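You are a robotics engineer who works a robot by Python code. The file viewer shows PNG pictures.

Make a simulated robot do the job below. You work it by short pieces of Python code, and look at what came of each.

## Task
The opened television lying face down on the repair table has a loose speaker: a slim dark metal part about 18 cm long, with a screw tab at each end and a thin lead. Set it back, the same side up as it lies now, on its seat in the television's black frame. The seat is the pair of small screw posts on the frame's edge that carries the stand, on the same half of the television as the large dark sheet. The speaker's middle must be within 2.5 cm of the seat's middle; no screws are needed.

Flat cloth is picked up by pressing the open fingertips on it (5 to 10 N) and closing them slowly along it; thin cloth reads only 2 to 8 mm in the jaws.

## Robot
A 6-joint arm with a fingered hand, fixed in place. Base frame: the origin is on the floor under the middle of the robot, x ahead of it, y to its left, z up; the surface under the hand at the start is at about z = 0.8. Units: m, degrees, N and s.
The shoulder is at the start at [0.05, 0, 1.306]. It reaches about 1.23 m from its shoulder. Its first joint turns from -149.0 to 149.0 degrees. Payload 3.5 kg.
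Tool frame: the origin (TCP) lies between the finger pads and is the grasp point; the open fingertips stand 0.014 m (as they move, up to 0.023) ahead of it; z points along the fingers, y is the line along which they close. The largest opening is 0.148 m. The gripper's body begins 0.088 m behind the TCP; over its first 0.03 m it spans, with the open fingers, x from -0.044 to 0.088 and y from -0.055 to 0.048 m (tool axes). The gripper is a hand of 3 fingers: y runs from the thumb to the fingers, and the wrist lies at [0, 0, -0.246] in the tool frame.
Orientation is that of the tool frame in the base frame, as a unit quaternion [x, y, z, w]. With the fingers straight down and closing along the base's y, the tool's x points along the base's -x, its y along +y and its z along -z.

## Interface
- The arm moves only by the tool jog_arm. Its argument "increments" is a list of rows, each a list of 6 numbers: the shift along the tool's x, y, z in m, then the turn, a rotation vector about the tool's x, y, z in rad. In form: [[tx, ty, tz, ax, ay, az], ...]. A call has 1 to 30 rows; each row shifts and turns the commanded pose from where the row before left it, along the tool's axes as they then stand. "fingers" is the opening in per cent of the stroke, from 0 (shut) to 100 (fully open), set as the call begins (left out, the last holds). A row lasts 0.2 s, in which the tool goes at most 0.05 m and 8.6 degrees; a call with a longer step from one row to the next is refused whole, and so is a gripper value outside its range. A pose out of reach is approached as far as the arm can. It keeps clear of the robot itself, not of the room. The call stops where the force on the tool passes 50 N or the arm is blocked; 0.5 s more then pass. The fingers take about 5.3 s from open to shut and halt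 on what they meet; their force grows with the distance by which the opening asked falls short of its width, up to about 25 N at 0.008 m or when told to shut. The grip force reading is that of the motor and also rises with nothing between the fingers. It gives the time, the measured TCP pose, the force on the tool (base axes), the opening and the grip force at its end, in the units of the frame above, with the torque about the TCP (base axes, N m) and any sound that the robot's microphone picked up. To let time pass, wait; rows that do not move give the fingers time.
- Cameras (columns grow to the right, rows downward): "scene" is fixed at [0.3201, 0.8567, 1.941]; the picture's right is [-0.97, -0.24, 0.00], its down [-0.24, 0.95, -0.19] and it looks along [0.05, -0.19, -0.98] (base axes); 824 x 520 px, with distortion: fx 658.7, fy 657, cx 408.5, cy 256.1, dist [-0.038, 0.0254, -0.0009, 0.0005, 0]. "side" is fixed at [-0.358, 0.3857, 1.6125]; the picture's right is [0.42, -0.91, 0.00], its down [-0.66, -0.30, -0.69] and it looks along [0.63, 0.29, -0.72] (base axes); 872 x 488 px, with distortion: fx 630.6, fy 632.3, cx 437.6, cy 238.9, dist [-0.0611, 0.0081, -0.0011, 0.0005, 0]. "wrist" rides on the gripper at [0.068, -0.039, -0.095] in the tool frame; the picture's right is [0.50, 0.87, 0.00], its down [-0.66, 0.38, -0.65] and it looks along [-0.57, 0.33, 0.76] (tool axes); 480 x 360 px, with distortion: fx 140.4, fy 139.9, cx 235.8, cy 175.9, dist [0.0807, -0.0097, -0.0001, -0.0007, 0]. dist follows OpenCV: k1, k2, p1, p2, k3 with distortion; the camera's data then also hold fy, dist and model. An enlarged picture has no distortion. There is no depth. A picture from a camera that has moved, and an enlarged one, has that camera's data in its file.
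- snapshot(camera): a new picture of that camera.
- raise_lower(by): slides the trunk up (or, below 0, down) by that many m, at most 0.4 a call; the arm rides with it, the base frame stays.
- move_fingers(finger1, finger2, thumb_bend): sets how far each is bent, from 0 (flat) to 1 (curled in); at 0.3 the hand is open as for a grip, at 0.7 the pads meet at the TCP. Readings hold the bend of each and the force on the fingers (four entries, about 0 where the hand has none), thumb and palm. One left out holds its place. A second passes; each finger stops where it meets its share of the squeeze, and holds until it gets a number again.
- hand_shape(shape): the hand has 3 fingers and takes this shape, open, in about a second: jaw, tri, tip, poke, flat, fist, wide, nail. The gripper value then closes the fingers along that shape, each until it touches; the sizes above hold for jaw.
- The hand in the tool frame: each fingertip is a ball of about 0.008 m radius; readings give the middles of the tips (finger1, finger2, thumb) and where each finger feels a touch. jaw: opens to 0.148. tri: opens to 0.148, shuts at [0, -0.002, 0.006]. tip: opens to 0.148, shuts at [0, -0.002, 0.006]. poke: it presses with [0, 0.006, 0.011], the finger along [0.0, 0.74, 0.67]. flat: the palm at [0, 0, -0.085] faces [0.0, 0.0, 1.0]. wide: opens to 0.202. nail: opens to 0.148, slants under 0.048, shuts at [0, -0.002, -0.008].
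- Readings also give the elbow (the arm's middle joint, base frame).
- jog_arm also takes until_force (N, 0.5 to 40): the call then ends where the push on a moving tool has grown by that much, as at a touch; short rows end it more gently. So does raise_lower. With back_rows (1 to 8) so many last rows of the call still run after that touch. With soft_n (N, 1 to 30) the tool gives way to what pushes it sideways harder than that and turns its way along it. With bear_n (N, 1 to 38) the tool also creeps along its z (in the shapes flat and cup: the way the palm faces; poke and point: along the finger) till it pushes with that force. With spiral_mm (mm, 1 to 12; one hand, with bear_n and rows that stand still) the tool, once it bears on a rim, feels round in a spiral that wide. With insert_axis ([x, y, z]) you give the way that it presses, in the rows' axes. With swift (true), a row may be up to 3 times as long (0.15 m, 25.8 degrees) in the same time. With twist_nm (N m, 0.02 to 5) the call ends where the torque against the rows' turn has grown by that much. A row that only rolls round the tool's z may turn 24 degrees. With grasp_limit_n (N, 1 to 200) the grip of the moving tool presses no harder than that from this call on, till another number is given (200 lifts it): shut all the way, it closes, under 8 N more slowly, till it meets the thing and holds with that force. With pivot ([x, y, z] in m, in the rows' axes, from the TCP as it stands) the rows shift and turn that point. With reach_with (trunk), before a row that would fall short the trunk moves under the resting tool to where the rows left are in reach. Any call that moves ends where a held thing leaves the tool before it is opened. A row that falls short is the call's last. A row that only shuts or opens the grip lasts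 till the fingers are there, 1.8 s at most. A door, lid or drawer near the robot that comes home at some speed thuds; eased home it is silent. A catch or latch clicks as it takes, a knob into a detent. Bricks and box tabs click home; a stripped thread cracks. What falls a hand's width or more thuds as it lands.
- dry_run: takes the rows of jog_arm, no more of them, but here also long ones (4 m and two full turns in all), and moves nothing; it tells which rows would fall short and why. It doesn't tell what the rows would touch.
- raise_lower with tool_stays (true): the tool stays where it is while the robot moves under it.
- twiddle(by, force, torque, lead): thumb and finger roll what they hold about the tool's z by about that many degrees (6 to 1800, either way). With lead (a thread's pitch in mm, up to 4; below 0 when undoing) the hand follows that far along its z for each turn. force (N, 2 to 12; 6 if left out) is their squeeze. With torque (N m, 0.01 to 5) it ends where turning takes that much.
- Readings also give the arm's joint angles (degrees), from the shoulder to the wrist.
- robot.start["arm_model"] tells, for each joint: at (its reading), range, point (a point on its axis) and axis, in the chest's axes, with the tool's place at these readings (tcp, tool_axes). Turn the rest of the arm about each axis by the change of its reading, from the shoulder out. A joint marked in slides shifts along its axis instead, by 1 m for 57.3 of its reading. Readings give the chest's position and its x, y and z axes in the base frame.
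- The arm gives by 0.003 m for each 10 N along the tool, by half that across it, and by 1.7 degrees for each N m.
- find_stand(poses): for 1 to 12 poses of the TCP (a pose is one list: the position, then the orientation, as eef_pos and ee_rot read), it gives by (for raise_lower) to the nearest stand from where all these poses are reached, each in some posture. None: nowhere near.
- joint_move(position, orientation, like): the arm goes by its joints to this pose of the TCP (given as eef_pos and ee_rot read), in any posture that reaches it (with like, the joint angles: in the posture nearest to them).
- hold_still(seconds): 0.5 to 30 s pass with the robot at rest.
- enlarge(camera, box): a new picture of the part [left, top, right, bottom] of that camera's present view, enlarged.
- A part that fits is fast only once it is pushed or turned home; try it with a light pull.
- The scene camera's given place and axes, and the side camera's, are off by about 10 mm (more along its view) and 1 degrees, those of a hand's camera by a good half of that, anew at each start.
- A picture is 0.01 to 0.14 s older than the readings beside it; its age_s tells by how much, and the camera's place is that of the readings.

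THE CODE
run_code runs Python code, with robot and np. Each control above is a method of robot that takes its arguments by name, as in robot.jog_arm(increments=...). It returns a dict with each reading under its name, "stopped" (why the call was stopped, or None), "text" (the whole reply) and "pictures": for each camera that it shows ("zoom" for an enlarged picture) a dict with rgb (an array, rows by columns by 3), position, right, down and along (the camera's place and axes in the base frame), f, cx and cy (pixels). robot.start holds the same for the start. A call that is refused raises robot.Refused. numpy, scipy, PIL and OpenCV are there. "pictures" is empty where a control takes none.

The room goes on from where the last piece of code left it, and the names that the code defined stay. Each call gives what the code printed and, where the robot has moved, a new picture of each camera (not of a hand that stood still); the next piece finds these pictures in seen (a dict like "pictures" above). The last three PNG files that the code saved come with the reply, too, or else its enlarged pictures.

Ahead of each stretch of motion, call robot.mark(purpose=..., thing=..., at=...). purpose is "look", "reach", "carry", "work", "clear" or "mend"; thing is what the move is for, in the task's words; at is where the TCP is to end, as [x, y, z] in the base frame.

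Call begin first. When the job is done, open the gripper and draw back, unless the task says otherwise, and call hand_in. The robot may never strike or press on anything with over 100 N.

Request:
begin()

```text
The code runs in /workdir/runs/start0.
time_s: 0.0
eef_pos: [0.467, 0.4304, 1.0602]
ee_rot: [0.0, 1.0, 0.0, -0.001]
force: [0.1, -0.3, 0.1]
wrist_torque: [0.01, 0.05, -0.02]
grip_width: 0.148
finger_force: 0.1
shape: jaw
bend: [0.3, 0.3, 0.3]
finger forces: [0.0, 0.0, 0.0, 0.1, 0.0, 0.1]
fingertips: [[0.071, 0.0413, 0.006], [-0.0706, 0.0408, 0.0056], [-0.0001, -0.0819, 0.006]]
joint angles: [-45.9, 0.0, 4.5, 4.5, 0.0, -90.0, -44.1]
elbow: [0.398, 0.3561, 1.3063]
trunk travel left (down, up): [-0.821, 0.149]
chest position: [-0.0002, 0.0009, 1.3061]
chest axes: [[1.0, 0.0, 0.0], [0.0, 1.0, -0.0001], [0.0, 0.0001, 1.0]]
at 0 s; pictures: scene, wrist, side
```

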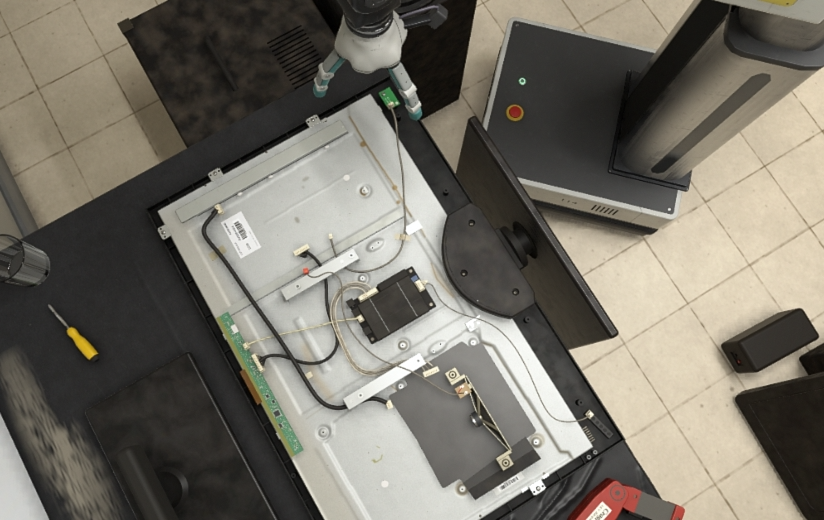

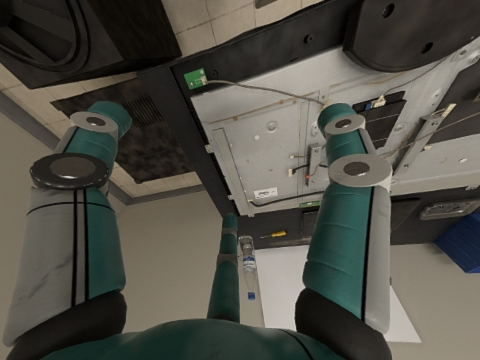

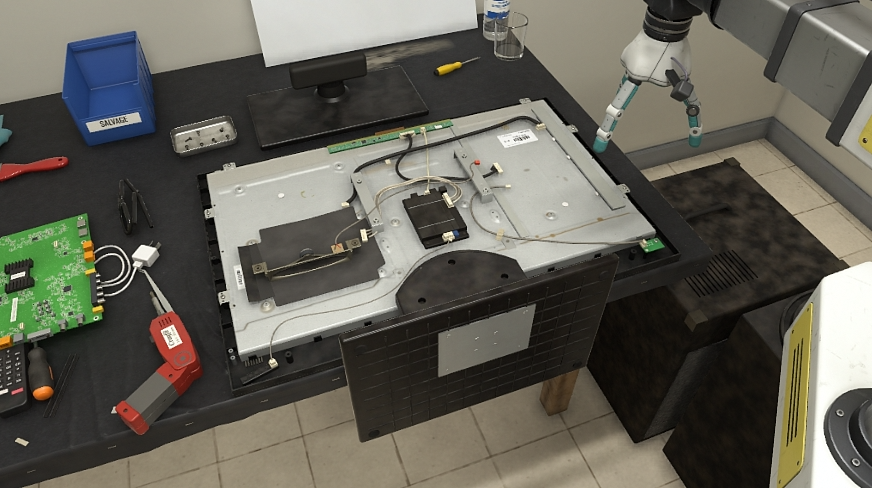

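```python
from PIL import Image
print(robot.start.keys())
for k,v in robot.start['pictures'].items():
    print(k,{a:b for a,b in v.items() if a!='rgb'})
print(robot.start['arm_model'])
Z={}
def zoom(cam,box,name):
    r=robot.enlarge(camera=cam,box=box)
    p=r['pictures']['zoom']; Z[name]=p
    Image.fromarray(p['rgb']).save(name+'.png')
    print(name,p['rgb'].shape,{a:b for a,b in p.items() if a!='rgb'})
    return p
zoom('scene',[420,350,550,490],'sc_spk')
zoom('side',[235,220,385,310],'sd_spk')
zoom('scene',[490,290,640,470],'sc_seat')
```

```text
dict_keys(['stopped', 'text', 'time_s', 'eef_pos', 'ee_rot', 'force', 'wrist_torque', 'grip_width', 'finger_force', 'shape', 'bend', 'finger forces', 'fingertips', 'joint angles', 'elbow', 'trunk travel left (down, up)', 'chest position', 'chest axes', 'pictures', 'arm_model'])
scene {'position': array([0.3201, 0.8567, 1.941 ]), 'right': array([-0.9708, -0.2398,  0.    ]), 'down': array([-0.2352,  0.9525, -0.1933]), 'along': array([ 0.0463, -0.1877, -0.9811]), 'f': 658.7, 'cx': 408.5, 'cy': 256.1, 'fy': 657.0, 'dist': array([-0.038 ,  0.0254, -0.0009,  0.0005,  0.    ]), 'model': 'radial', 'age_s': 0.048}
wrist {'position': array([0.398 , 0.3896, 1.1548]), 'right': array([-0.499 ,  0.8666,  0.001 ]), 'down': array([0.6563, 0.3772, 0.6535]), 'along': array([ 0.5659,  0.3268, -0.757 ]), 'f': 140.4, 'cx': 235.8, 'cy': 175.9, 'fy': 139.9, 'dist': array([ 0.0807, -0.0097, -0.0001, -0.0007,  0.    ]), 'model': 'radial', 'age_s': 0.037}
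side {'position': array([-0.358 ,  0.3857,  1.6125]), 'right': array([ 0.416 , -0.9094,  0.    ]), 'down': array([-0.6574, -0.3008, -0.6909]), 'along': array([ 0.6283,  0.2874, -0.723 ]), 'f': 630.6, 'cx': 437.6, 'cy': 238.9, 'fy': 632.3, 'dist': array([-0.0611,  0.0081, -0.0011,  0.0005,  0.    ]), 'model': 'radial', 'age_s': 0.044}
{'at': [-45.86, 0.0, 4.51, 4.51, -0.01, -90.0, -44.14], 'range': [[-147.0, 147.0], [0.0, 0.0], [0.0, 16.0], [0.0, 16.0], [-164.0, 164.0], [-115.0, 115.0], [-172.0, 172.0]], 'point': [[0.05, -0.0002, -0.1099], [0.05, -0.0002, 0.0001], [0.3277, 0.286, 0.0001], [0.3965, 0.3569, 0.0001], [0.3965, 0.3569, 0.0001], [0.4662, 0.4287, 0.0001], [0.4662, 0.4287, -0.0649]], 'axis': [[0.0, 0.0001, -1.0], [0.0, 0.0, 0.0], [0.6964, 0.7176, 0.0001], [0.6964, 0.7176, 0.0001], [0.6964, 0.7176, 0.0001], [0.7176, -0.6964, 0.0], [0.0001, 0.0, -1.0]], 'slides': [False, False, True, True, False, False, False], 'tcp': [0.4662, 0.4287, -0.2456], 'tool_axes': [[-1.0, 0.0, -0.0001], [0.0, 1.0, 0.0], [0.0001, 0.0, -1.0]]}
sc_spk (517, 824, 3) {'position': array([0.3201, 0.8567, 1.941 ]), 'right': array([-0.9708, -0.2398,  0.    ]), 'down': array([-0.2352,  0.9525, -0.1933]), 'along': array([ 0.0463, -0.1877, -0.9811]), 'f': 2403.6, 'cx': 131.2, 'cy': -344.2, 'age_s': 0.048}
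sd_spk (487, 872, 3) {'position': array([-0.358 ,  0.3857,  1.6125]), 'right': array([ 0.416 , -0.9094,  0.    ]), 'down': array([-0.6574, -0.3008, -0.6909]), 'along': array([ 0.6283,  0.2874, -0.723 ]), 'f': 3397.0, 'cx': 1127.7, 'cy': 101.9, 'age_s': 0.044}
sc_seat (517, 824, 3) {'position': array([0.3201, 0.8567, 1.941 ]), 'right': array([-0.9708, -0.2398,  0.    ]), 'down': array([-0.2352,  0.9525, -0.1933]), 'along': array([ 0.0463, -0.1877, -0.9811]), 'f': 1870.2, 'cx': -35.0, 'cy': -96.7, 'age_s': 0.048}
at 0 s; pictures: sc_spk.png, sd_spk.png, sc_seat.png
```

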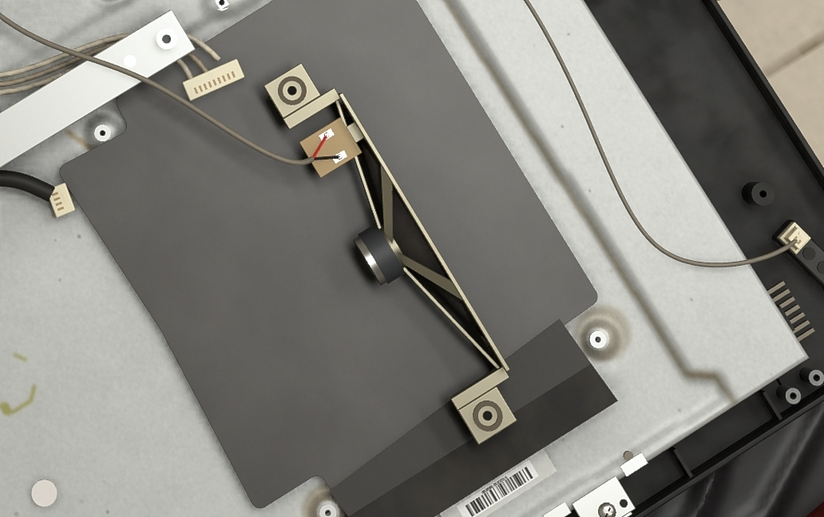

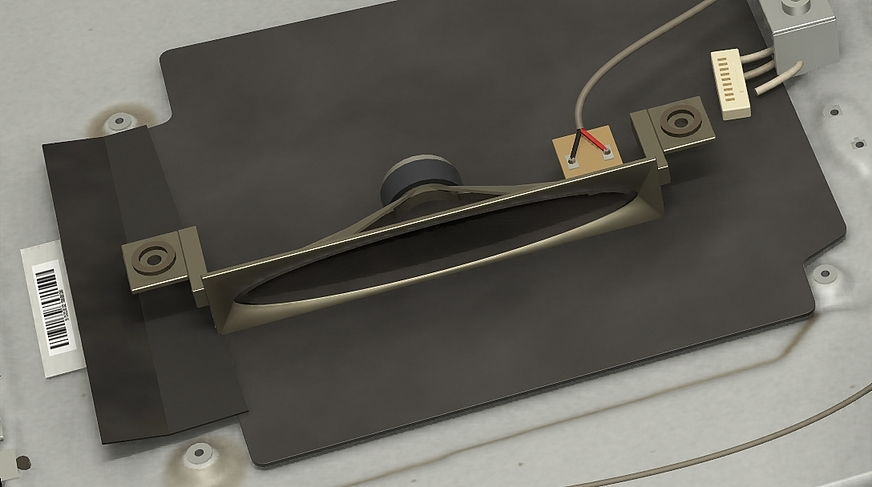

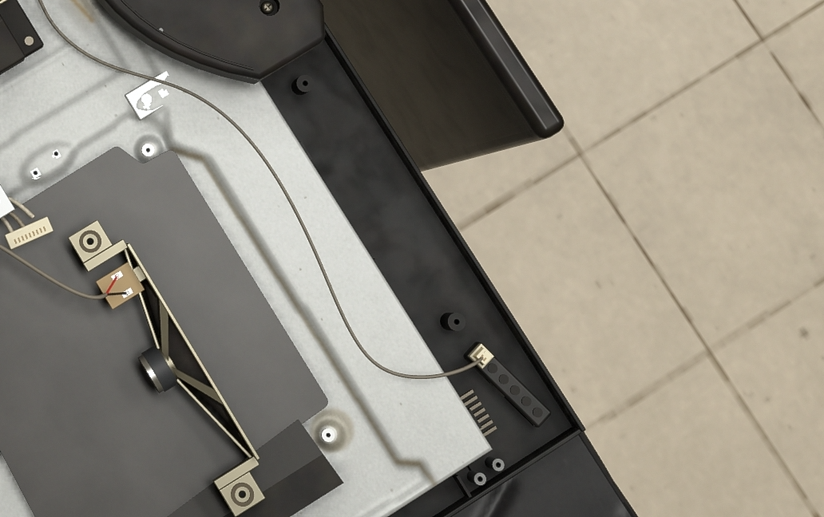

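```python
zoom('side',[220,290,440,410],'sd_seat')
zoom('scene',[300,250,500,410],'sc_lead')
zoom('side',[320,150,520,290],'sd_lead')
```

```text
sd_seat (487, 872, 3) {'position': array([-0.358 ,  0.3857,  1.6125]), 'right': array([ 0.416 , -0.9094,  0.    ]), 'down': array([-0.6574, -0.3008, -0.6909]), 'along': array([ 0.6283,  0.2874, -0.723 ]), 'f': 2466.7, 'cx': 862.4, 'cy': -194.6, 'age_s': 0.044}
sc_lead (517, 824, 3) {'position': array([0.3201, 0.8567, 1.941 ]), 'right': array([-0.9708, -0.2398,  0.    ]), 'down': array([-0.2352,  0.9525, -0.1933]), 'along': array([ 0.0463, -0.1877, -0.9811]), 'f': 2116.6, 'cx': 439.4, 'cy': 19.4, 'age_s': 0.048}
sd_lead (487, 872, 3) {'position': array([-0.358 ,  0.3857,  1.6125]), 'right': array([ 0.416 , -0.9094,  0.    ]), 'down': array([-0.6574, -0.3008, -0.6909]), 'along': array([ 0.6283,  0.2874, -0.723 ]), 'f': 2194.3, 'cx': 497.6, 'cy': 309.3, 'age_s': 0.044}
at 0 s; pictures: sd_seat.png, sc_lead.png, sd_lead.png
```

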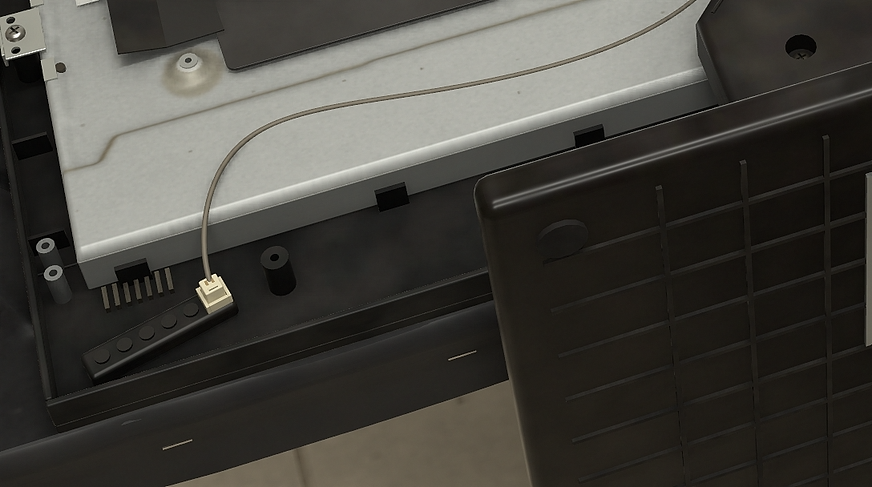

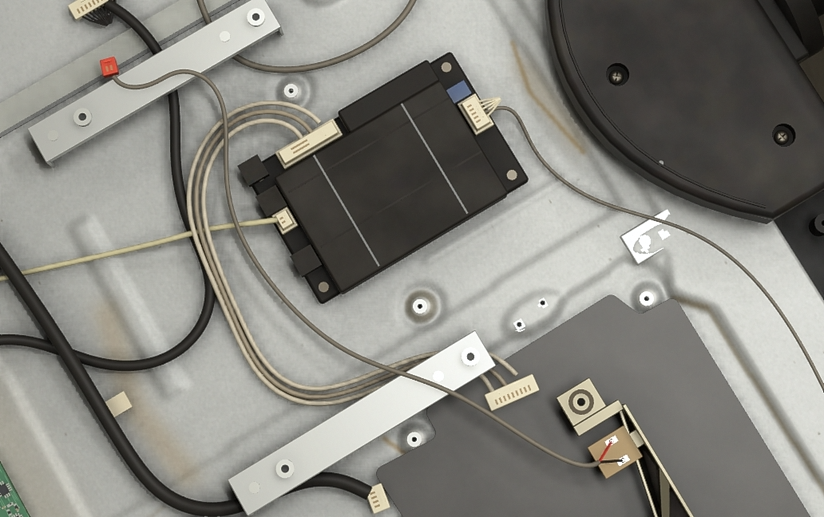

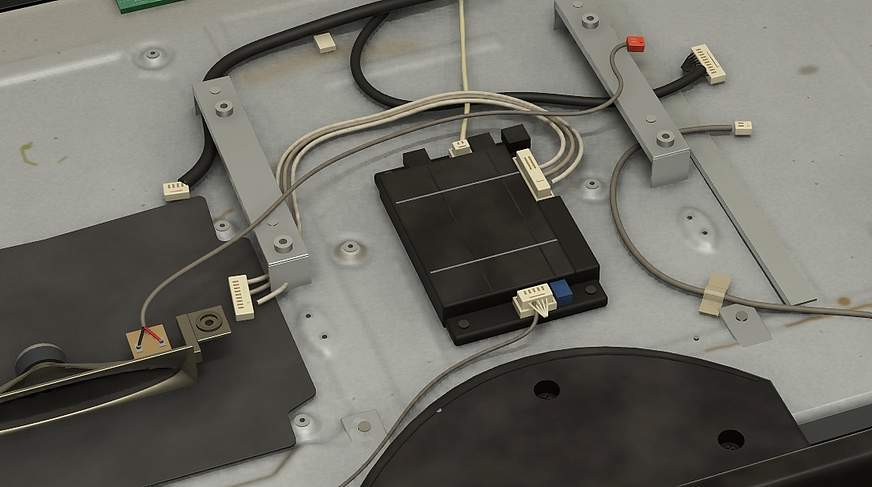

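```python
import cv2
from scipy.spatial.transform import Rotation as Rot
def ray(p,uv):
    K=np.array([[p['f'],0,p['cx']],[0,p.get('fy',p['f']),p['cy']],[0,0,1.]])
    d=np.array(p['dist']) if 'dist' in p and p['dist'] is not None else np.zeros(5)
    x=cv2.undistortPointsIter(np.array([[uv]],float),K,d,None,None,(3,100,1e-9))[0,0]
    r=x[0]*np.array(p['right'])+x[1]*np.array(p['down'])+np.array(p['along'])
    return np.array(p['position']),r/np.linalg.norm(r)
def tri(rs):
    A=np.zeros((3,3));b=np.zeros(3)
    for o,d in rs:
        M=np.eye(3)-np.outer(d,d);A+=M;b+=M@o
    X=np.linalg.solve(A,b)
    return X,[np.linalg.norm(np.cross(X-o,d)) for o,d in rs]
def atz(r,z):
    o,d=r;return o+d*(z-o[2])/d[2]
def proj(p,X):
    K=np.array([[p['f'],0,p['cx']],[0,p.get('fy',p['f']),p['cy']],[0,0,1.]])
    d=np.array(p['dist']) if 'dist' in p and p['dist'] is not None else np.zeros(5)
    R=np.array([p['right'],p['down'],p['along']])
    Xc=(np.atleast_2d(X)-p['position'])@R.T
    return cv2.projectPoints(Xc,np.zeros(3),np.zeros(3),K,d)[0][:,0]
np.set_printoptions(precision=4,suppress=True)
for n,a,b in [('tabA',('sc_spk',(291.5,90)),('sd_spk',(681,121))),('tabB',('sc_spk',(487,415.5)),('sd_spk',(154,259))),
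  ('postB',('sc_seat',(457,322)),('sd_seat',(274.5,257))),('boss1',('sc_spk',(598,339)),('sd_spk',(199,453))),('boss2',('sc_spk',(327,511)),('sd_spk',(119.5,121))),
  ('boss3',('sc_seat',(148,150)),('sd_spk',(825,273.5))),('red',('sc_lead',(109,66)),('sd_lead',(636,42)))]:
    print(n,tri([ray(Z[a[0]],a[1]),ray(Z[b[0]],b[1])]))
zoom('scene',[290,20,450,130],'sc_hand')
zoom('side',[570,60,730,170],'sd_hand')
zoom('wrist',[160,40,480,280],'w0')
```

```text
tabA (array([0.2539, 0.8216, 0.8316]), [np.float64(0.0006276244087505882), np.float64(0.0006276244087503977)])
tabB (array([0.1374, 0.9393, 0.8307]), [np.float64(0.0004748831240596692), np.float64(0.0004748831240598604)])
postB (array([0.0304, 0.8141, 0.8041]), [np.float64(0.0012118819964866236), np.float64(0.0012118819964868043)])
boss1 (array([0.0924, 0.8959, 0.8107]), [np.float64(0.0006922013257054999), np.float64(0.0006922013257057122)])
boss2 (array([0.1947, 0.9985, 0.8108]), [np.float64(2.4132058480812764e-05), np.float64(2.413205848105635e-05)])
boss3 (array([0.2312, 0.7599, 0.8114]), [np.float64(0.0010187646339296183), np.float64(0.0010187646339297612)])
red (array([0.5368, 0.711 , 0.8341]), [np.float64(0.00048462406409518046), np.float64(0.00048462406409517894)])
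sc_hand (517, 824, 3) {'position': array([0.3201, 0.8567, 1.941 ]), 'right': array([-0.9708, -0.2398,  0.    ]), 'down': array([-0.2352,  0.9525, -0.1933]), 'along': array([ 0.0463, -0.1877, -0.9811]), 'f': 3063.3, 'cx': 592.3, 'cy': 1105.9, 'age_s': 0.048}
sd_hand (487, 872, 3) {'position': array([-0.358 ,  0.3857,  1.6125]), 'right': array([ 0.416 , -0.9094,  0.    ]), 'down': array([-0.6574, -0.3008, -0.6909]), 'along': array([ 0.6283,  0.2874, -0.723 ]), 'f': 2733.7, 'cx': -496.4, 'cy': 785.7, 'age_s': 0.044}
w0 (358, 480, 3) {'position': array([0.398 , 0.3896, 1.1548]), 'right': array([-0.499 ,  0.8666,  0.001 ]), 'down': array([0.6563, 0.3772, 0.6535]), 'along': array([ 0.5659,  0.3268, -0.757 ]), 'f': 223.0, 'cx': 127.7, 'cy': 201.2, 'age_s': 0.037}
at 0 s; pictures: sc_hand.png, sd_hand.png, w0.png
```

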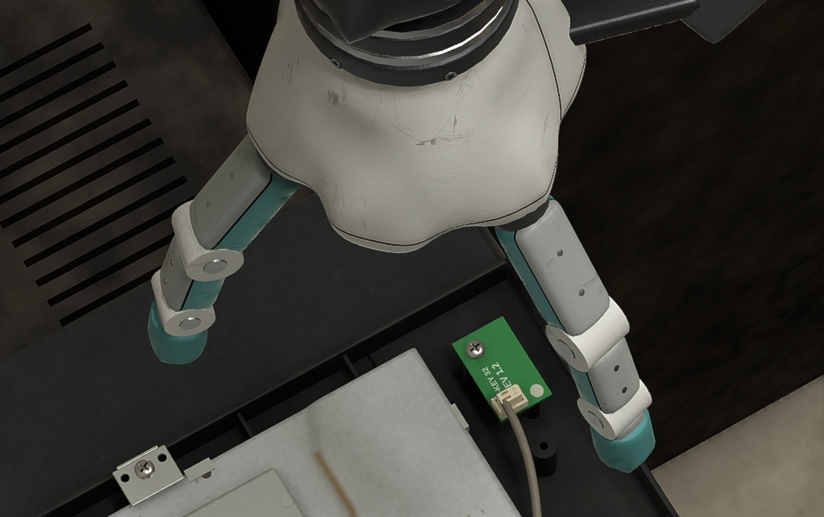

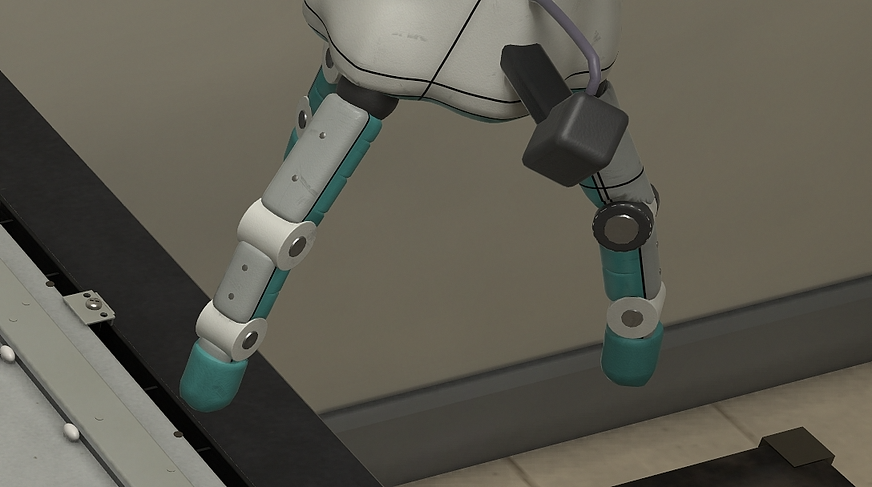

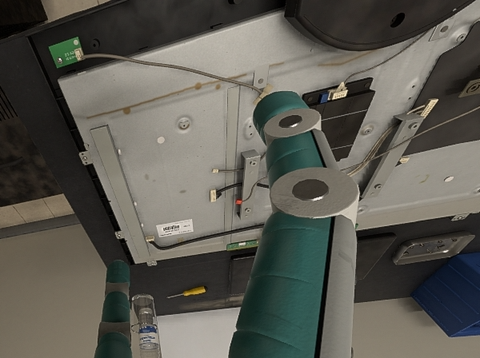

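```python
st=robot.start
P0=np.array(st['eef_pos']);R0=Rot.from_quat(st['ee_rot'])
tips=P0+R0.apply(np.array(st['fingertips']))
print(tips)
print(proj(Z['sc_hand'],tips));print(proj(Z['sd_hand'],tips))
print(proj(Z['sd_hand'],st['pictures']['wrist']['position']))
def zoomb(cam,box,name,g=0.55):
    p=zoom(cam,box,name)
    Image.fromarray((255*(p['rgb']/255.)**g).astype(np.uint8)).save(name+'.png')
zoomb('scene',[435,362,515,442],'sc_spk2')
zoomb('side',[270,235,340,290],'sd_spk2')
zoomb('scene',[510,305,610,420],'sc_seat2')
```

```text
[[0.396  0.4717 1.0543]
 [0.5376 0.4712 1.0545]
 [0.4671 0.3485 1.0542]]
[[652.7148 415.3851]
 [210.4543 311.3782]
 [526.6705  11.9051]]
[[217.1862 373.7964]
 [317.0622 154.0277]
 [634.6385 349.2814]]
[[556.8933 169.3973]]
sc_spk2 (517, 824, 3) {'position': array([0.3201, 0.8567, 1.941 ]), 'right': array([-0.9708, -0.2398,  0.    ]), 'down': array([-0.2352,  0.9525, -0.1933]), 'along': array([ 0.0463, -0.1877, -0.9811]), 'f': 4213.7, 'cx': -15.0, 'cy': -680.4, 'age_s': 0.048}
sd_spk2 (487, 872, 3) {'position': array([-0.358 ,  0.3857,  1.6125]), 'right': array([ 0.416 , -0.9094,  0.    ]), 'down': array([-0.6574, -0.3008, -0.6909]), 'along': array([ 0.6283,  0.2874, -0.723 ]), 'f': 5569.7, 'cx': 1612.0, 'cy': 34.1, 'age_s': 0.044}
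sc_seat2 (517, 824, 3) {'position': array([0.3201, 0.8567, 1.941 ]), 'right': array([-0.9708, -0.2398,  0.    ]), 'down': array([-0.2352,  0.9525, -0.1933]), 'along': array([ 0.0463, -0.1877, -0.9811]), 'f': 2931.7, 'cx': -264.9, 'cy': -218.6, 'age_s': 0.048}
at 0 s; pictures: sc_spk2.png, sd_spk2.png, sc_seat2.png
```

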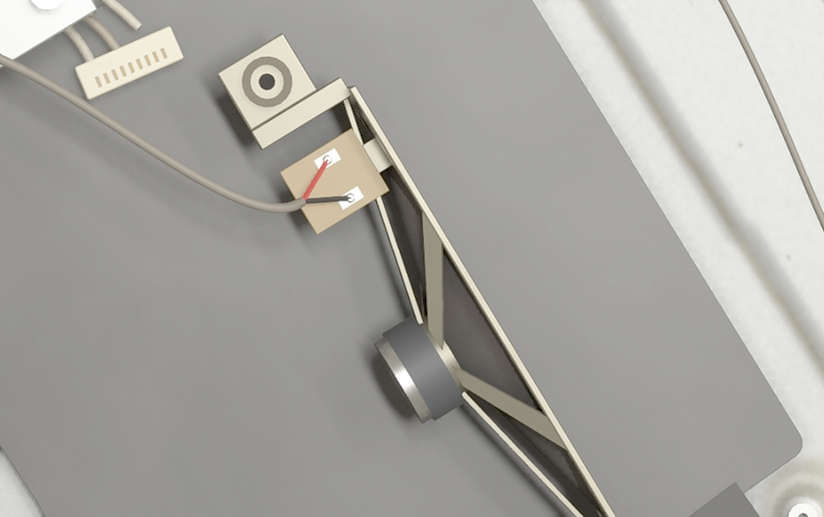

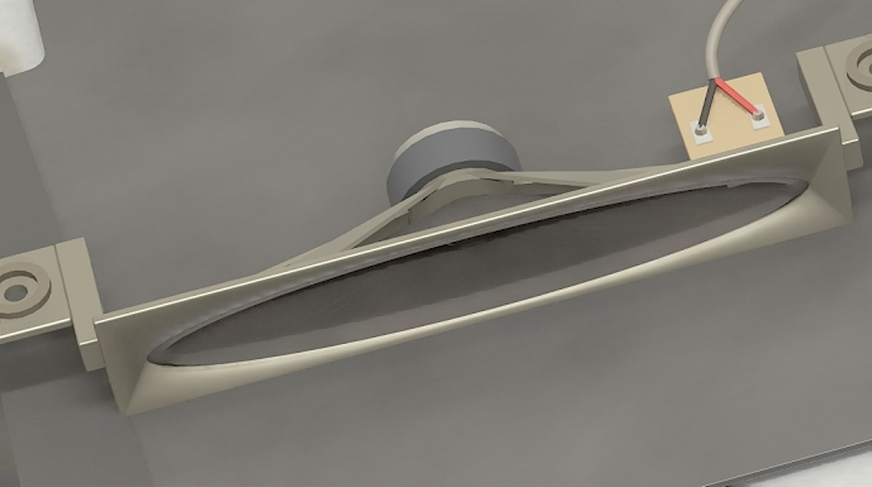

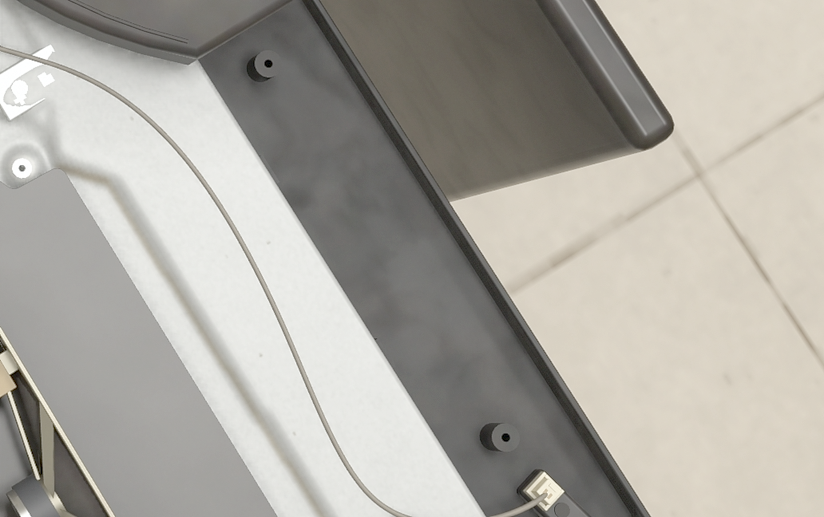

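```python
from scipy.optimize import least_squares
for k in ['scene','side','wrist']: Z[k+'_0']=st['pictures'][k]
def camof(n): return 'scene' if n.startswith('sc') else ('side' if n.startswith('sd') or n.startswith('side') else 'wrist')
CAL={k:np.zeros(6) for k in ['scene','side','wrist']}
def cor(n,cal=None):
    cal=cal or CAL
    p=dict(Z[n]);c=cal[camof(n)]
    R=np.array([p['right'],p['down'],p['along']]).T
    U,_,Vt=np.linalg.svd(R);R=U@Vt
    p['position']=np.array(p['position'])+R@c[:3]
    R2=R@Rot.from_rotvec(c[3:]).as_matrix()
    p['right'],p['down'],p['along']=R2.T
    return p
OBS={'tabA':[('sc_spk',(291.5,90)),('sd_spk',(681,121))],'tabB':[('sc_spk',(487,415.5)),('sd_spk',(154,259))],
 'postB':[('sc_seat2',(505.5,437.5)),('sd_seat',(274.5,257))],'boss1':[('sc_spk',(598,339)),('sd_spk',(199,453))],'boss2':[('sc_spk',(327,511)),('sd_spk',(119.5,121))],
 'boss3':[('sc_seat',(148,150)),('sd_spk',(825,273.5))],'red':[('sc_lead',(109,66)),('sd_lead',(636,42)),('w0',(238.5,201))],
 'br1a':[('sc_lead',(470,356)),('sd_lead',(283,242))],'br1b':[('sc_lead',(285,468.5)),('sd_lead',(224,106))],
 'br2a':[('sc_lead',(255.5,16.5)),('sd_lead',(666,137))],'br2b':[('sc_lead',(82.5,117)),('sd_lead',(590,19))],
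 'boss4':[('sc_lead',(420,306)),('sd_lead',(350,246))],'boss5':[('sc_lead',(291,91)),('sd_lead',(592,183))],
 'clip':[('sc_hand',(145,468)),('sd_hand',(94,303)),('w0',(85,157))],
 'gscrew':[('sc_hand',(475.5,349)),('w0',(59,62))],
}
KNOWN=[(tips[0],'sc_hand',(625,445),4),(tips[1],'sc_hand',(178,337),4),(tips[0],'sd_hand',(209,386),4),(tips[2],'sd_hand',(630,361),4)]
def BA(verbose=True):
    names=list(OBS)
    X0=[tri([ray(cor(n),uv) for n,uv in OBS[k]])[0] for k in names]
    def unpack(x): return {'scene':x[:6],'side':x[6:12],'wrist':x[12:18]},x[18:].reshape(-1,3)
    def res(x,lab=None):
        cal,X=unpack(x);r=[];cache={}
        def C(n):
            if n not in cache: cache[n]=cor(n,cal)
            return cache[n]
        for k,Xk in zip(names,X):
            for n,uv in OBS[k]:
                s=max(0.7,Z[n]['f']/2500) if camof(n)!='wrist' else max(0.8,Z[n]['f']/300)
                e=(proj(C(n),Xk)[0]-uv);r+=list(e/s)
                if lab is not None: lab.append((k,n,e))
        for Xk,n,uv,s in KNOWN:
            e=(proj(C(n),Xk)[0]-uv);r+=list(e/s)
            if lab is not None: lab.append(('known',n,e))
        for k,m in [('scene',1),('side',1),('wrist',0.55)]:
            r+=list(cal[k]/(m*np.array([.006,.006,.012,.011,.011,.011])))
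        return np.array(r)
    x0=np.concatenate([CAL['scene'],CAL['side'],CAL['wrist'],np.ravel(X0)])
    s=least_squares(res,x0,x_scale=0.01)
    cal,X=unpack(s.x);CAL.update(cal)
    cov=np.linalg.inv(s.jac.T@s.jac);sd=np.sqrt(np.diag(cov))[18:].reshape(-1,3)
    lab=[];res(s.x,lab)
    if verbose:
        print(CAL,s.cost)
        for k,Xk,q in zip(names,X,sd): print(k,Xk,q)
        for l in lab:
            if np.linalg.norm(l[2])>1.5: print(l)
    return dict(zip(names,X))
PT=BA()
def T(*obs): return tri([ray(cor(n),uv) for n,uv in obs])
def AZ(n,uv,z): return atz(ray(cor(n),uv),z)
pB=PT['postB'];pA=AZ('sc_seat2',(268.5,63.5),pB[2])
print('posts',pA,pB,np.linalg.norm(pA-pB),np.degrees(np.arctan2(*(pA-pB)[[1,0]])))
print('tabs',np.linalg.norm(PT['tabA']-PT['tabB']),np.degrees(np.arctan2(*(PT['tabA']-PT['tabB'])[[1,0]])))
zoomb('scene',[440,100,640,360],'sc_stand')
zoomb('side',[320,230,640,450],'sd_stand')
zoomb('side',[235,320,355,390],'sd_seat2')
```

```text
{'scene': array([-0.0553, -0.0574,  0.0589, -0.0449,  0.0568,  0.0628]), 'side': array([-0.0006,  0.0424,  0.0265,  0.0807,  0.0066,  0.0766]), 'wrist': array([ 0.0677,  0.0581,  0.0856,  0.0064, -0.011 , -0.0896])} 3103.155985205169
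tabA [0.275  0.8127 0.888 ] [0.0023 0.0026 0.003 ]
tabB [0.174  0.9301 0.8881] [0.0029 0.0033 0.0036]
postB [0.064  0.8209 0.8512] [0.0031 0.0031 0.0035]
boss1 [0.1283 0.8934 0.8652] [0.003  0.0033 0.0036]
boss2 [0.2305 0.98   0.8795] [0.0029 0.0035 0.0038]
boss3 [0.2494 0.7574 0.8647] [0.0022 0.0024 0.003 ]
red [0.5231 0.6932 0.9047] [0.0016 0.0018 0.0026]
br1a [0.3304 0.8003 0.8951] [0.0021 0.0024 0.003 ]
br1b [0.4053 0.8656 0.9086] [0.0021 0.0027 0.0032]
br2a [0.46   0.656  0.8954] [0.0015 0.0016 0.0025]
br2b [0.529  0.7196 0.9085] [0.0017 0.002  0.0028]
boss4 [0.3572 0.7803 0.8761] [0.002  0.0023 0.003 ]
boss5 [0.4376 0.6867 0.8761] [0.0016 0.0018 0.0027]
clip [0.533  0.5085 1.0069] [0.0011 0.0009 0.0015]
gscrew [0.438  0.5064 1.1689] [0.0012 0.002  0.0052]
('tabB', 'sc_spk', array([2.8365, 5.878 ]))
('tabB', 'sd_spk', array([ 9.4833, -0.1625]))
('postB', 'sc_seat2', array([-1.7009, -3.7103]))
('postB', 'sd_seat', array([-3.049 ,  0.1133]))
('boss1', 'sc_spk', array([1.1214, 2.3549]))
('boss1', 'sd_spk', array([ 3.5766, -0.08  ]))
('boss2', 'sc_spk', array([4.4346, 9.0974]))
('boss2', 'sd_spk', array([15.6052, -0.205 ]))
('boss3', 'sc_seat', array([-1.0423, -2.8218]))
('boss3', 'sd_spk', array([-5.3335,  0.6166]))
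('red', 'sc_lead', array([-4.3782, -8.9464]))
('red', 'sd_lead', array([-11.4753,  -0.4522]))
('red', 'w0', array([ 1.6229, -8.7946]))
('br1b', 'sc_lead', array([0.7658, 2.02  ]))
('br1b', 'sd_lead', array([ 2.5901, -0.2763]))
('br2a', 'sc_lead', array([-2.6998, -9.9897]))
('br2a', 'sd_lead', array([-11.3505,   2.4088]))
('br2b', 'sc_lead', array([-2.2101, -7.8211]))
('br2b', 'sd_lead', array([-9.6508,  1.9266]))
('boss4', 'sc_lead', array([-0.8259, -2.3499]))
('boss4', 'sd_lead', array([-2.7384,  0.3622]))
('boss5', 'sc_lead', array([-2.4267, -8.3676]))
('boss5', 'sd_lead', array([-9.5351,  1.8317]))
('clip', 'sc_hand', array([11.8841, 41.3363]))
('clip', 'sd_hand', array([39.7776, -6.9159]))
('clip', 'w0', array([-2.2633,  8.0248]))
('gscrew', 'sc_hand', array([-1.6733, -3.0798]))
('known', 'sc_hand', array([ 10.906 , -28.0985]))
('known', 'sc_hand', array([-27.644 , -10.0336]))
('known', 'sd_hand', array([-33.1968,  16.958 ]))
('known', 'sd_hand', array([-36.5334, -12.5265]))
posts [0.165  0.7064 0.8512] [0.064  0.8209 0.8512] 0.15266998000486157 -48.57380531506403
tabs 0.1549063173597125 -49.274470291108
sc_stand (517, 824, 3) {'position': array([0.3201, 0.8567, 1.941 ]), 'right': array([-0.9708, -0.2398,  0.    ]), 'down': array([-0.2352,  0.9525, -0.1933]), 'along': array([ 0.0463, -0.1877, -0.9811]), 'f': 1301.1, 'cx': 151.0, 'cy': 310.3, 'age_s': 0.048}
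sd_stand (487, 872, 3) {'position': array([-0.358 ,  0.3857,  1.6125]), 'right': array([ 0.416 , -0.9094,  0.    ]), 'down': array([-0.6574, -0.3008, -0.6909]), 'along': array([ 0.6283,  0.2874, -0.723 ]), 'f': 1381.7, 'cx': 341.4, 'cy': 19.3, 'age_s': 0.044}
sd_seat2 (487, 872, 3) {'position': array([-0.358 ,  0.3857,  1.6125]), 'right': array([ 0.416 , -0.9094,  0.    ]), 'down': array([-0.6574, -0.3008, -0.6909]), 'along': array([ 0.6283,  0.2874, -0.723 ]), 'f': 4306.6, 'cx': 1418.1, 'cy': -553.8, 'age_s': 0.044}
at 0 s; pictures: sc_stand.png, sd_stand.png, sd_seat2.png
```

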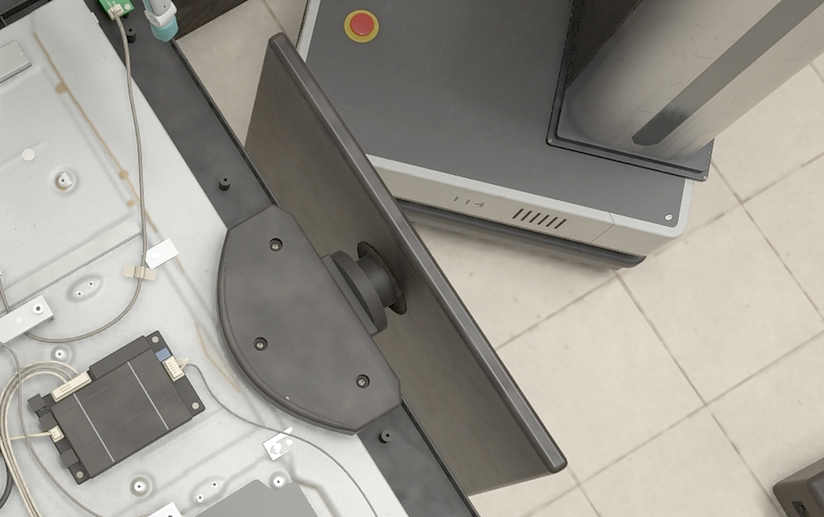

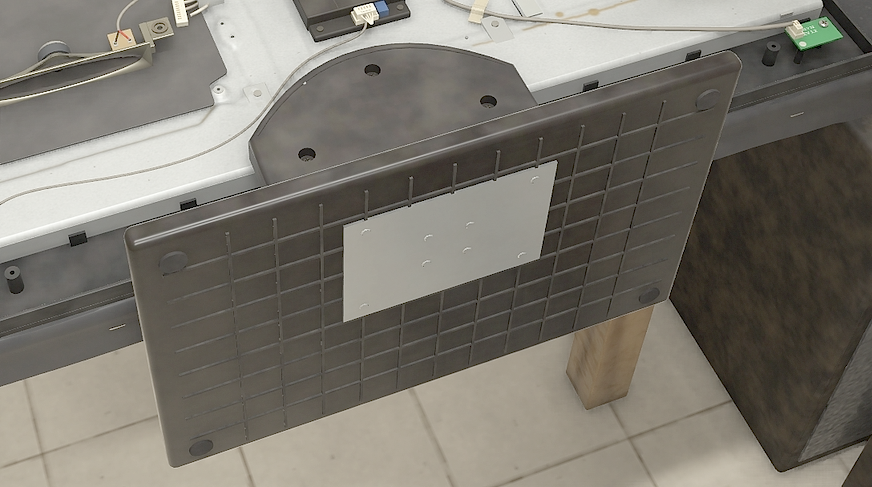

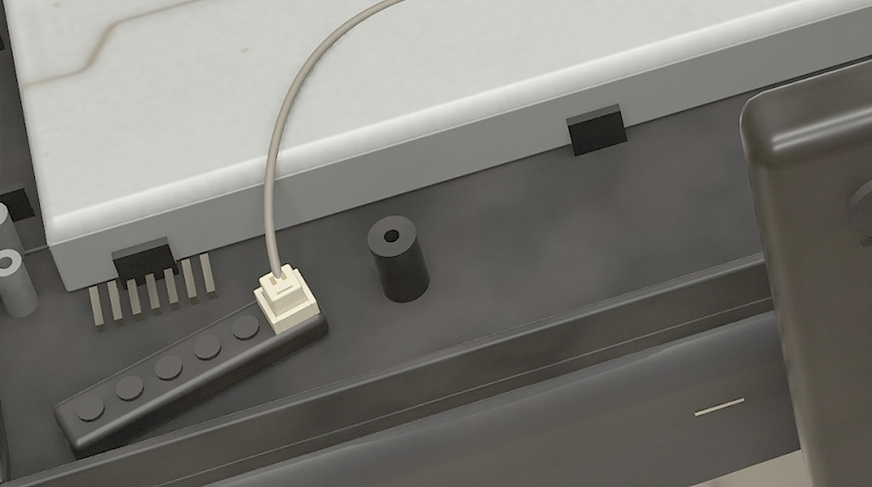

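```python
OBS['clip']=[('sc_hand',(145,468)),('w0',(85,157))]
OBS['gscrew'].append(('sd_stand',(825,23)))
OBS['postD']=[('sc_hand',(543.5,445.5)),('sd_stand',(773.5,45))]
for k in CAL: CAL[k]=np.zeros(6)
PT=BA()
pB=PT['postB'];pA=AZ('sc_seat2',(268.5,63.5),pB[2])
print('posts',pA,pB,np.linalg.norm(pA-pB),np.degrees(np.arctan2(*(pA-pB)[[1,0]])))
print('tabs',np.linalg.norm(PT['tabA']-PT['tabB']),np.degrees(np.arctan2(*(PT['tabA']-PT['tabB'])[[1,0]])))
def frame(a,b):
    m=(a+b)/2;u=a-b;u[2]=0;u/=np.linalg.norm(u);v=np.cross([0,0,1],u)
    return m,u,v
def loc(X,F): return np.array([(X-F[0])@F[1],(X-F[0])@F[2],X[2]])
FS=frame(PT['tabA'],PT['tabB']);FT=frame(pA,pB)
print(FS,FT)
for n,o in [('rimA top',[('sc_spk2',(354,88)),('sd_spk2',(837,127))]),('rimB top',[('sc_spk',(507,370)),('sd_spk2',(95,321))]),
  ('solder red',[('sc_spk2',(327,159)),('sd_spk2',(759,115))]),('pcb',[('sc_spk2',(317,234)),('sd_spk2',(669,96))]),
  ('magnet back top',[('sc_spk2',(398,382)),('sd_spk2',(450,121))]),('tabA corner',[('sc_spk2',(219,73)),('sd_spk',(700,96))]),('tabA corner2',[('sc_spk2',(282,35)),('sd_spk',(716,138))]),
  ('armA back',[('sc_spk2',(262,148)),('sd_spk2',(797,52))])]:
    X,e=T(*o);print(n,loc(X,FS),e[0])
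def onplane(n,uv,F,ax,val):
    o,d=ray(cor(n),uv);t=(val-(o-F[0])@F[ax])/(d@F[ax]);return loc(o+t*d,F)
X,_=T(('sc_spk',(507,370)),('sd_spk2',(95,321)));vr=loc(X,FS)[1]
print('rim bottom',onplane('sd_spk2',(126,416),FS,2,vr),onplane('sd_spk2',(852,221),FS,2,vr))
print('magnet',[loc(AZ('sc_spk2',q,PT['tabA'][2]-0.008),FS) for q in [(375,343),(424,422),(384,332),(410,318),(461,403)]])
print('stand corner',loc(T(('sc_stand',(560,466)),('sd_stand',(128,232)))[0],FT),loc(T(('sc_stand',(277,36)),('sd_stand',(737,55)))[0],FT))
print('post bottom',onplane('sd_seat2',(405,283),FT,2,0))
X,e=T(('sc_spk',(808,355)),('sd_seat2',(50,235)));print('chassis corner',loc(X,FT),e)
X,e=T(('sc_seat',(583,429)),('sd_seat',(48,402)));print('frame corner',loc(X,FT),e)
print('wall',[loc(AZ('sc_seat2',q,X[2]),FT) for q in [(305,3),(318,2),(441,203),(452,201),(640,510)]])
print('chassis edge',[loc(AZ('sc_seat2',q,PT['boss1'][2]-0.003),FT) for q in [(200,62),(484,514)]])
print('stand foot edge',[loc(AZ('sc_seat2',q,PT['boss1'][2]+0.01),FT) for q in [(195,60),(290,2)]])
```

```text
{'scene': array([ 0.0045,  0.0001,  0.0058,  0.0104,  0.0061, -0.0062]), 'side': array([ 0.0002, -0.0042,  0.0063,  0.0005,  0.0044,  0.0006]), 'wrist': array([ 0.0056,  0.0009,  0.0024, -0.0027,  0.0046,  0.0042])} 6.684380028618356
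tabA [0.2463 0.8078 0.8522] [0.0026 0.0027 0.0028]
tabB [0.1324 0.9217 0.8523] [0.0033 0.0034 0.0032]
postB [0.0282 0.7994 0.8277] [0.0035 0.0031 0.0031]
boss1 [0.0885 0.8792 0.8335] [0.0034 0.0034 0.0032]
boss2 [0.1882 0.9792 0.8328] [0.0033 0.0037 0.0035]
boss3 [0.2241 0.7474 0.833 ] [0.0026 0.0025 0.0027]
red [0.5238 0.7007 0.8526] [0.002  0.0021 0.0029]
br1a [0.3059 0.7996 0.8554] [0.0024 0.0026 0.0028]
br1b [0.3821 0.8758 0.8556] [0.0025 0.003  0.0031]
br2a [0.4566 0.657  0.8547] [0.0018 0.0018 0.0026]
br2b [0.5293 0.73   0.8547] [0.0021 0.0022 0.003 ]
boss4 [0.337  0.7799 0.8328] [0.0023 0.0025 0.0029]
boss5 [0.4309 0.687  0.8324] [0.0019 0.002  0.0028]
clip [0.5928 0.4287 0.8288] [0.0021 0.0018 0.0038]
gscrew [0.4819 0.35   0.831 ] [0.0016 0.0014 0.0026]
postD [0.4466 0.3811 0.8269] [0.0016 0.0013 0.0025]
('known', 'sc_hand', array([2.5081, 0.1519]))
('known', 'sd_hand', array([-2.3999, -0.6266]))
posts [0.142  0.6855 0.8277] [0.0282 0.7994 0.8277] 0.16099899069657667 -45.01164464403688
tabs 0.16109738249927544 -45.00759758738746
(array([0.1894, 0.8648, 0.8522]), array([ 0.707 , -0.7072,  0.    ]), array([ 0.7072,  0.707 , -0.    ])) (array([0.0851, 0.7425, 0.8277]), array([ 0.707 , -0.7073,  0.    ]), array([ 0.7073,  0.707 , -0.    ]))
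rimA top [ 0.0679 -0.0177  0.8578] 0.00010863934993113752
rimB top [-0.0682 -0.0171  0.8578] 0.00013410479464795872
solder red [ 0.0562 -0.0032  0.8508] 7.608265734403797e-05
pcb [0.0418 0.0087 0.8495] 0.00014988303209577205
magnet back top [0.0014 0.0107 0.8558] 0.000401610437728365
tabA corner [0.0887 0.0091 0.8514] 0.000305226131075938
tabA corner2 [ 0.0885 -0.0096  0.8511] 0.0002590768342859306
armA back [0.0669 0.0096 0.8514] 5.0221988050206165e-05
rim bottom [-0.0676 -0.0171  0.8312] [ 0.0684 -0.0171  0.8311]
magnet [array([0.011 , 0.0099, 0.8442]), array([-0.0116,  0.0095,  0.8442]), array([0.0122, 0.0065, 0.8442]), array([ 0.0117, -0.0009,  0.8442]), array([-0.0125, -0.0009,  0.8442])]
stand corner [-0.0073 -0.076   0.9393] [ 0.4035 -0.077   0.9361]
post bottom [-0.0807 -0.      0.809 ]
chassis corner [-0.1484  0.0226  0.8315] [np.float64(0.00010050364903052694), np.float64(0.00010050364903037619)]
frame corner [-0.1685 -0.0298  0.824 ] [np.float64(8.121501403526349e-05), np.float64(8.121501403533205e-05)]
wall [array([ 0.0928, -0.0254,  0.824 ]), array([ 0.0905, -0.0299,  0.824 ]), array([ 0.003, -0.028,  0.824]), array([ 0.0015, -0.032 ,  0.824 ]), array([-0.1283, -0.0289,  0.824 ])]
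chassis edge [array([0.0943, 0.0226, 0.8305]), array([-0.0988,  0.0227,  0.8305])]
stand foot edge [array([0.0957, 0.0264, 0.8435]), array([ 0.0958, -0.016 ,  0.8435])]
at 0 s; pictures: none, as the robot has not moved
```

```python
print('plate top inner/outer',[loc(AZ('sc_seat2',q,0.936),FT) for q in [(538,2),(628,136),(579,2),(672,122),(650,148)]])
U=FS[1];V=FS[2];ZZ=np.array([0,0,1.])
def toolR(lean=0.):
    R=Rot.from_matrix(np.array([U,-V,-ZZ]).T)
    return Rot.from_rotvec(-U*np.radians(lean))*R
RG=toolR(0);print(RG.as_quat(),toolR(5).apply([0,0,1])@V)
def rows_for(P,R,poses):
    rows=[]
    for p,r in poses:
        rows.append(list(map(float,np.concatenate([R.inv().apply(p-P),(R.inv()*r).as_rotvec()]))));P,R=p,r
    return rows
def ease(n,a=0.25):
    t=(np.arange(n)+.5)/n;w=np.minimum(1,np.minimum(t,1-t)/a+0.1);return np.cumsum(w)/w.sum()
def bez(pts,s):
    pts=[np.array(p,float) for p in pts]
    while len(pts)>1: pts=[a+(b-a)*s for a,b in zip(pts,pts[1:])]
    return pts[0]
def path(P,R,ctrl,R1,n,rot_end=1.0):
    ss=np.linspace(0,1,400);C=np.array([bez([P]+ctrl,s) for s in ss]);L=np.r_[0,np.cumsum(np.linalg.norm(np.diff(C,axis=0),axis=1))]
    rv=(R1*R.inv()).as_rotvec();m=max(1,int(round(n*rot_end)));er=np.r_[ease(m),np.ones(n-m)]
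    return rows_for(P,R,[(bez([P]+ctrl,np.interp(e*L[-1],L,ss)),Rot.from_rotvec(rv*q)*R) for e,q in zip(ease(n),er)])
G=FS[0]+V*(-0.011);G[2]=0.865
PRE=G.copy();PRE[2]=0.905
rows=path(P0,R0,[np.array([PRE[0]+0.02,PRE[1]-0.03,1.04]),PRE],RG,22,0.95)
a=np.array(rows);print(np.linalg.norm(a[:,:3],axis=1).max(),np.degrees(np.linalg.norm(a[:,3:],axis=1)).max(),PRE)
print(robot.dry_run(increments=rows)['text'])
S=FT[0]+V*(-0.011);S[2]=0.843
print(robot.dry_run(increments=rows_for(P0,R0,[(PRE,RG),(G,RG),(G+[0,0,.04],RG),(S+[0,0,.05],RG),(S,RG)]))['text'])
print(robot.find_stand(poses=[list(map(float,np.r_[p,RG.as_quat()])) for p in [PRE,G,S]])['text'])
```

```text
plate top inner/outer [array([ 0.0511, -0.0674,  0.936 ]), array([-0.0026, -0.0681,  0.936 ]), array([ 0.0439, -0.0795,  0.936 ]), array([-0.0064, -0.0837,  0.936 ]), array([-0.0098, -0.0722,  0.936 ])]
[ 0.9239 -0.3827  0.      0.    ] -0.08715574274765818
0.03188209210851751 8.053525423705713 [0.1816 0.857  0.905 ]
would fall short: row 4, 5, 7, 8, 9, 10, 11, 12, 13, 14, 15, 16, 17, 18, 19, 20, 21, 22 (row 4: the arm can't take that pose from this posture; short by 0.024 m and 6.0 degrees; no clear posture reaches the last pose from here; with reach_with the robot looks for a place from which the rows are in reach)
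fingertips at the last pose, as now bent (base frame): [[0.203, 0.776, 0.898], [0.102, 0.876, 0.898], [0.239, 0.913, 0.898]]
would fall short: row 1, 2, 3, 4, 5 (row 1: the arm can't take that pose from this posture; short by 0.532 m and 134.0 degrees; no clear posture reaches the last pose from here; with reach_with the robot looks for a place from which the rows are in reach)
fingertips at the last pose, as now bent (base frame): [[0.098, 0.654, 0.836], [-0.002, 0.754, 0.836], [0.135, 0.791, 0.836]]
by: None
at 0 s; pictures: scene, wrist, side
```

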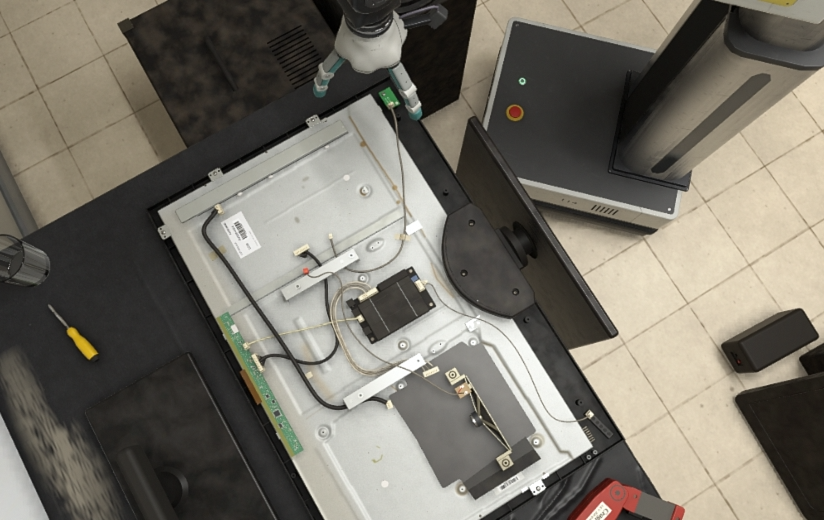

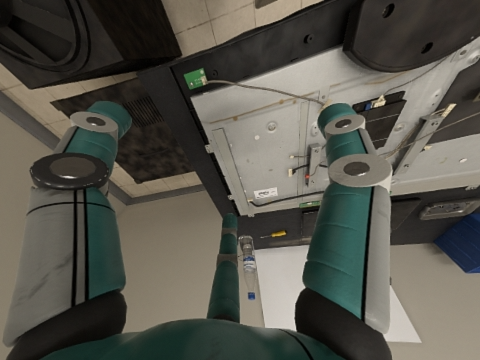

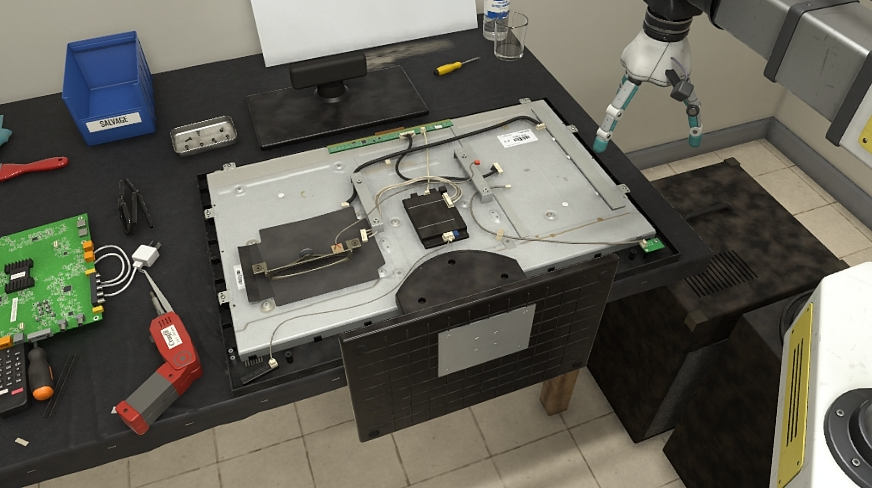

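```python
def yawR(d): return Rot.from_euler('z',d,degrees=True)*R0
def dr(poses): return robot.dry_run(increments=rows_for(P0,R0,poses))['text'].split('\n')[0]
def fs(poses): return robot.find_stand(poses=[list(map(float,np.r_[p,r.as_quat()])) for p,r in poses])['text']
for nm,p,r in [('down2',P0-[0,0,.02],R0),('down5',P0-[0,0,.05],R0),('down15',P0-[0,0,.15],R0),('yaw45',P0,yawR(45)),('yaw-45',P0,yawR(-45)),('yaw100',P0,yawR(100)),
  ('overG',np.r_[G[:2],P0[2]],R0),('overG135',np.r_[G[:2],P0[2]],RG),('overS',np.r_[S[:2],P0[2]],R0),('overS135',np.r_[S[:2],P0[2]],RG),('G',G,RG),('G-45',G,yawR(-45)),('S',S,RG),('S-45',S,yawR(-45))]:
    print(nm,'|',dr([(p,r)]),'|',fs([(p,r)]))
```

```text
down2 | would fall short: row 1 (row 1: the arm can't take that pose from this posture; short by 0.02 m and 0.0 degrees; no clear posture reaches the last pose from here; with reach_with the robot looks for a place from which the rows are in reach) | by: None
down5 | would fall short: row 1 (row 1: the arm can't take that pose from this posture; short by 0.049 m and 0.0 degrees; the last pose is in reach with the trunk moved by -0.05 m; with reach_with the robot looks for a place from which the rows are in reach) | by: None
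down15 | would fall short: row 1 (row 1: the arm can't take that pose from this posture; short by 0.15 m and 0.0 degrees; the last pose is in reach with the trunk moved by -0.15 m; with reach_with the robot looks for a place from which the rows are in reach) | by: None
yaw45 | every row is in reach | by: 0.0
yaw-45 | every row is in reach | by: 0.0
yaw100 | every row is in reach | by: 0.0
overG | every row is in reach | by: 0.0
overG135 | every row is in reach | by: 0.0
overS | every row is in reach | by: 0.0
overS135 | every row is in reach | by: 0.0
G | would fall short: row 1 (row 1: the arm can't take that pose from this posture; short by 0.545 m and 134.0 degrees; no clear posture reaches the last pose from here; with reach_with the robot looks for a place from which the rows are in reach) | by: None
G-45 | would fall short: row 1 (row 1: the arm can't take that pose from this posture; short by 0.546 m and 45.0 degrees; no clear posture reaches the last pose from here; with reach_with the robot looks for a place from which the rows are in reach) | by: None
S | would fall short: row 1 (row 1: the arm can't take that pose from this posture; short by 0.537 m and 135.0 degrees; no clear posture reaches the last pose from here; with reach_with the robot looks for a place from which the rows are in reach) | by: None
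S-45 | would fall short: row 1 (row 1: the arm can't take that pose from this posture; short by 0.537 m and 45.0 degrees; no clear posture reaches the last pose from here; with reach_with the robot looks for a place from which the rows are in reach) | by: None
at 0 s; pictures: scene, wrist, side
```

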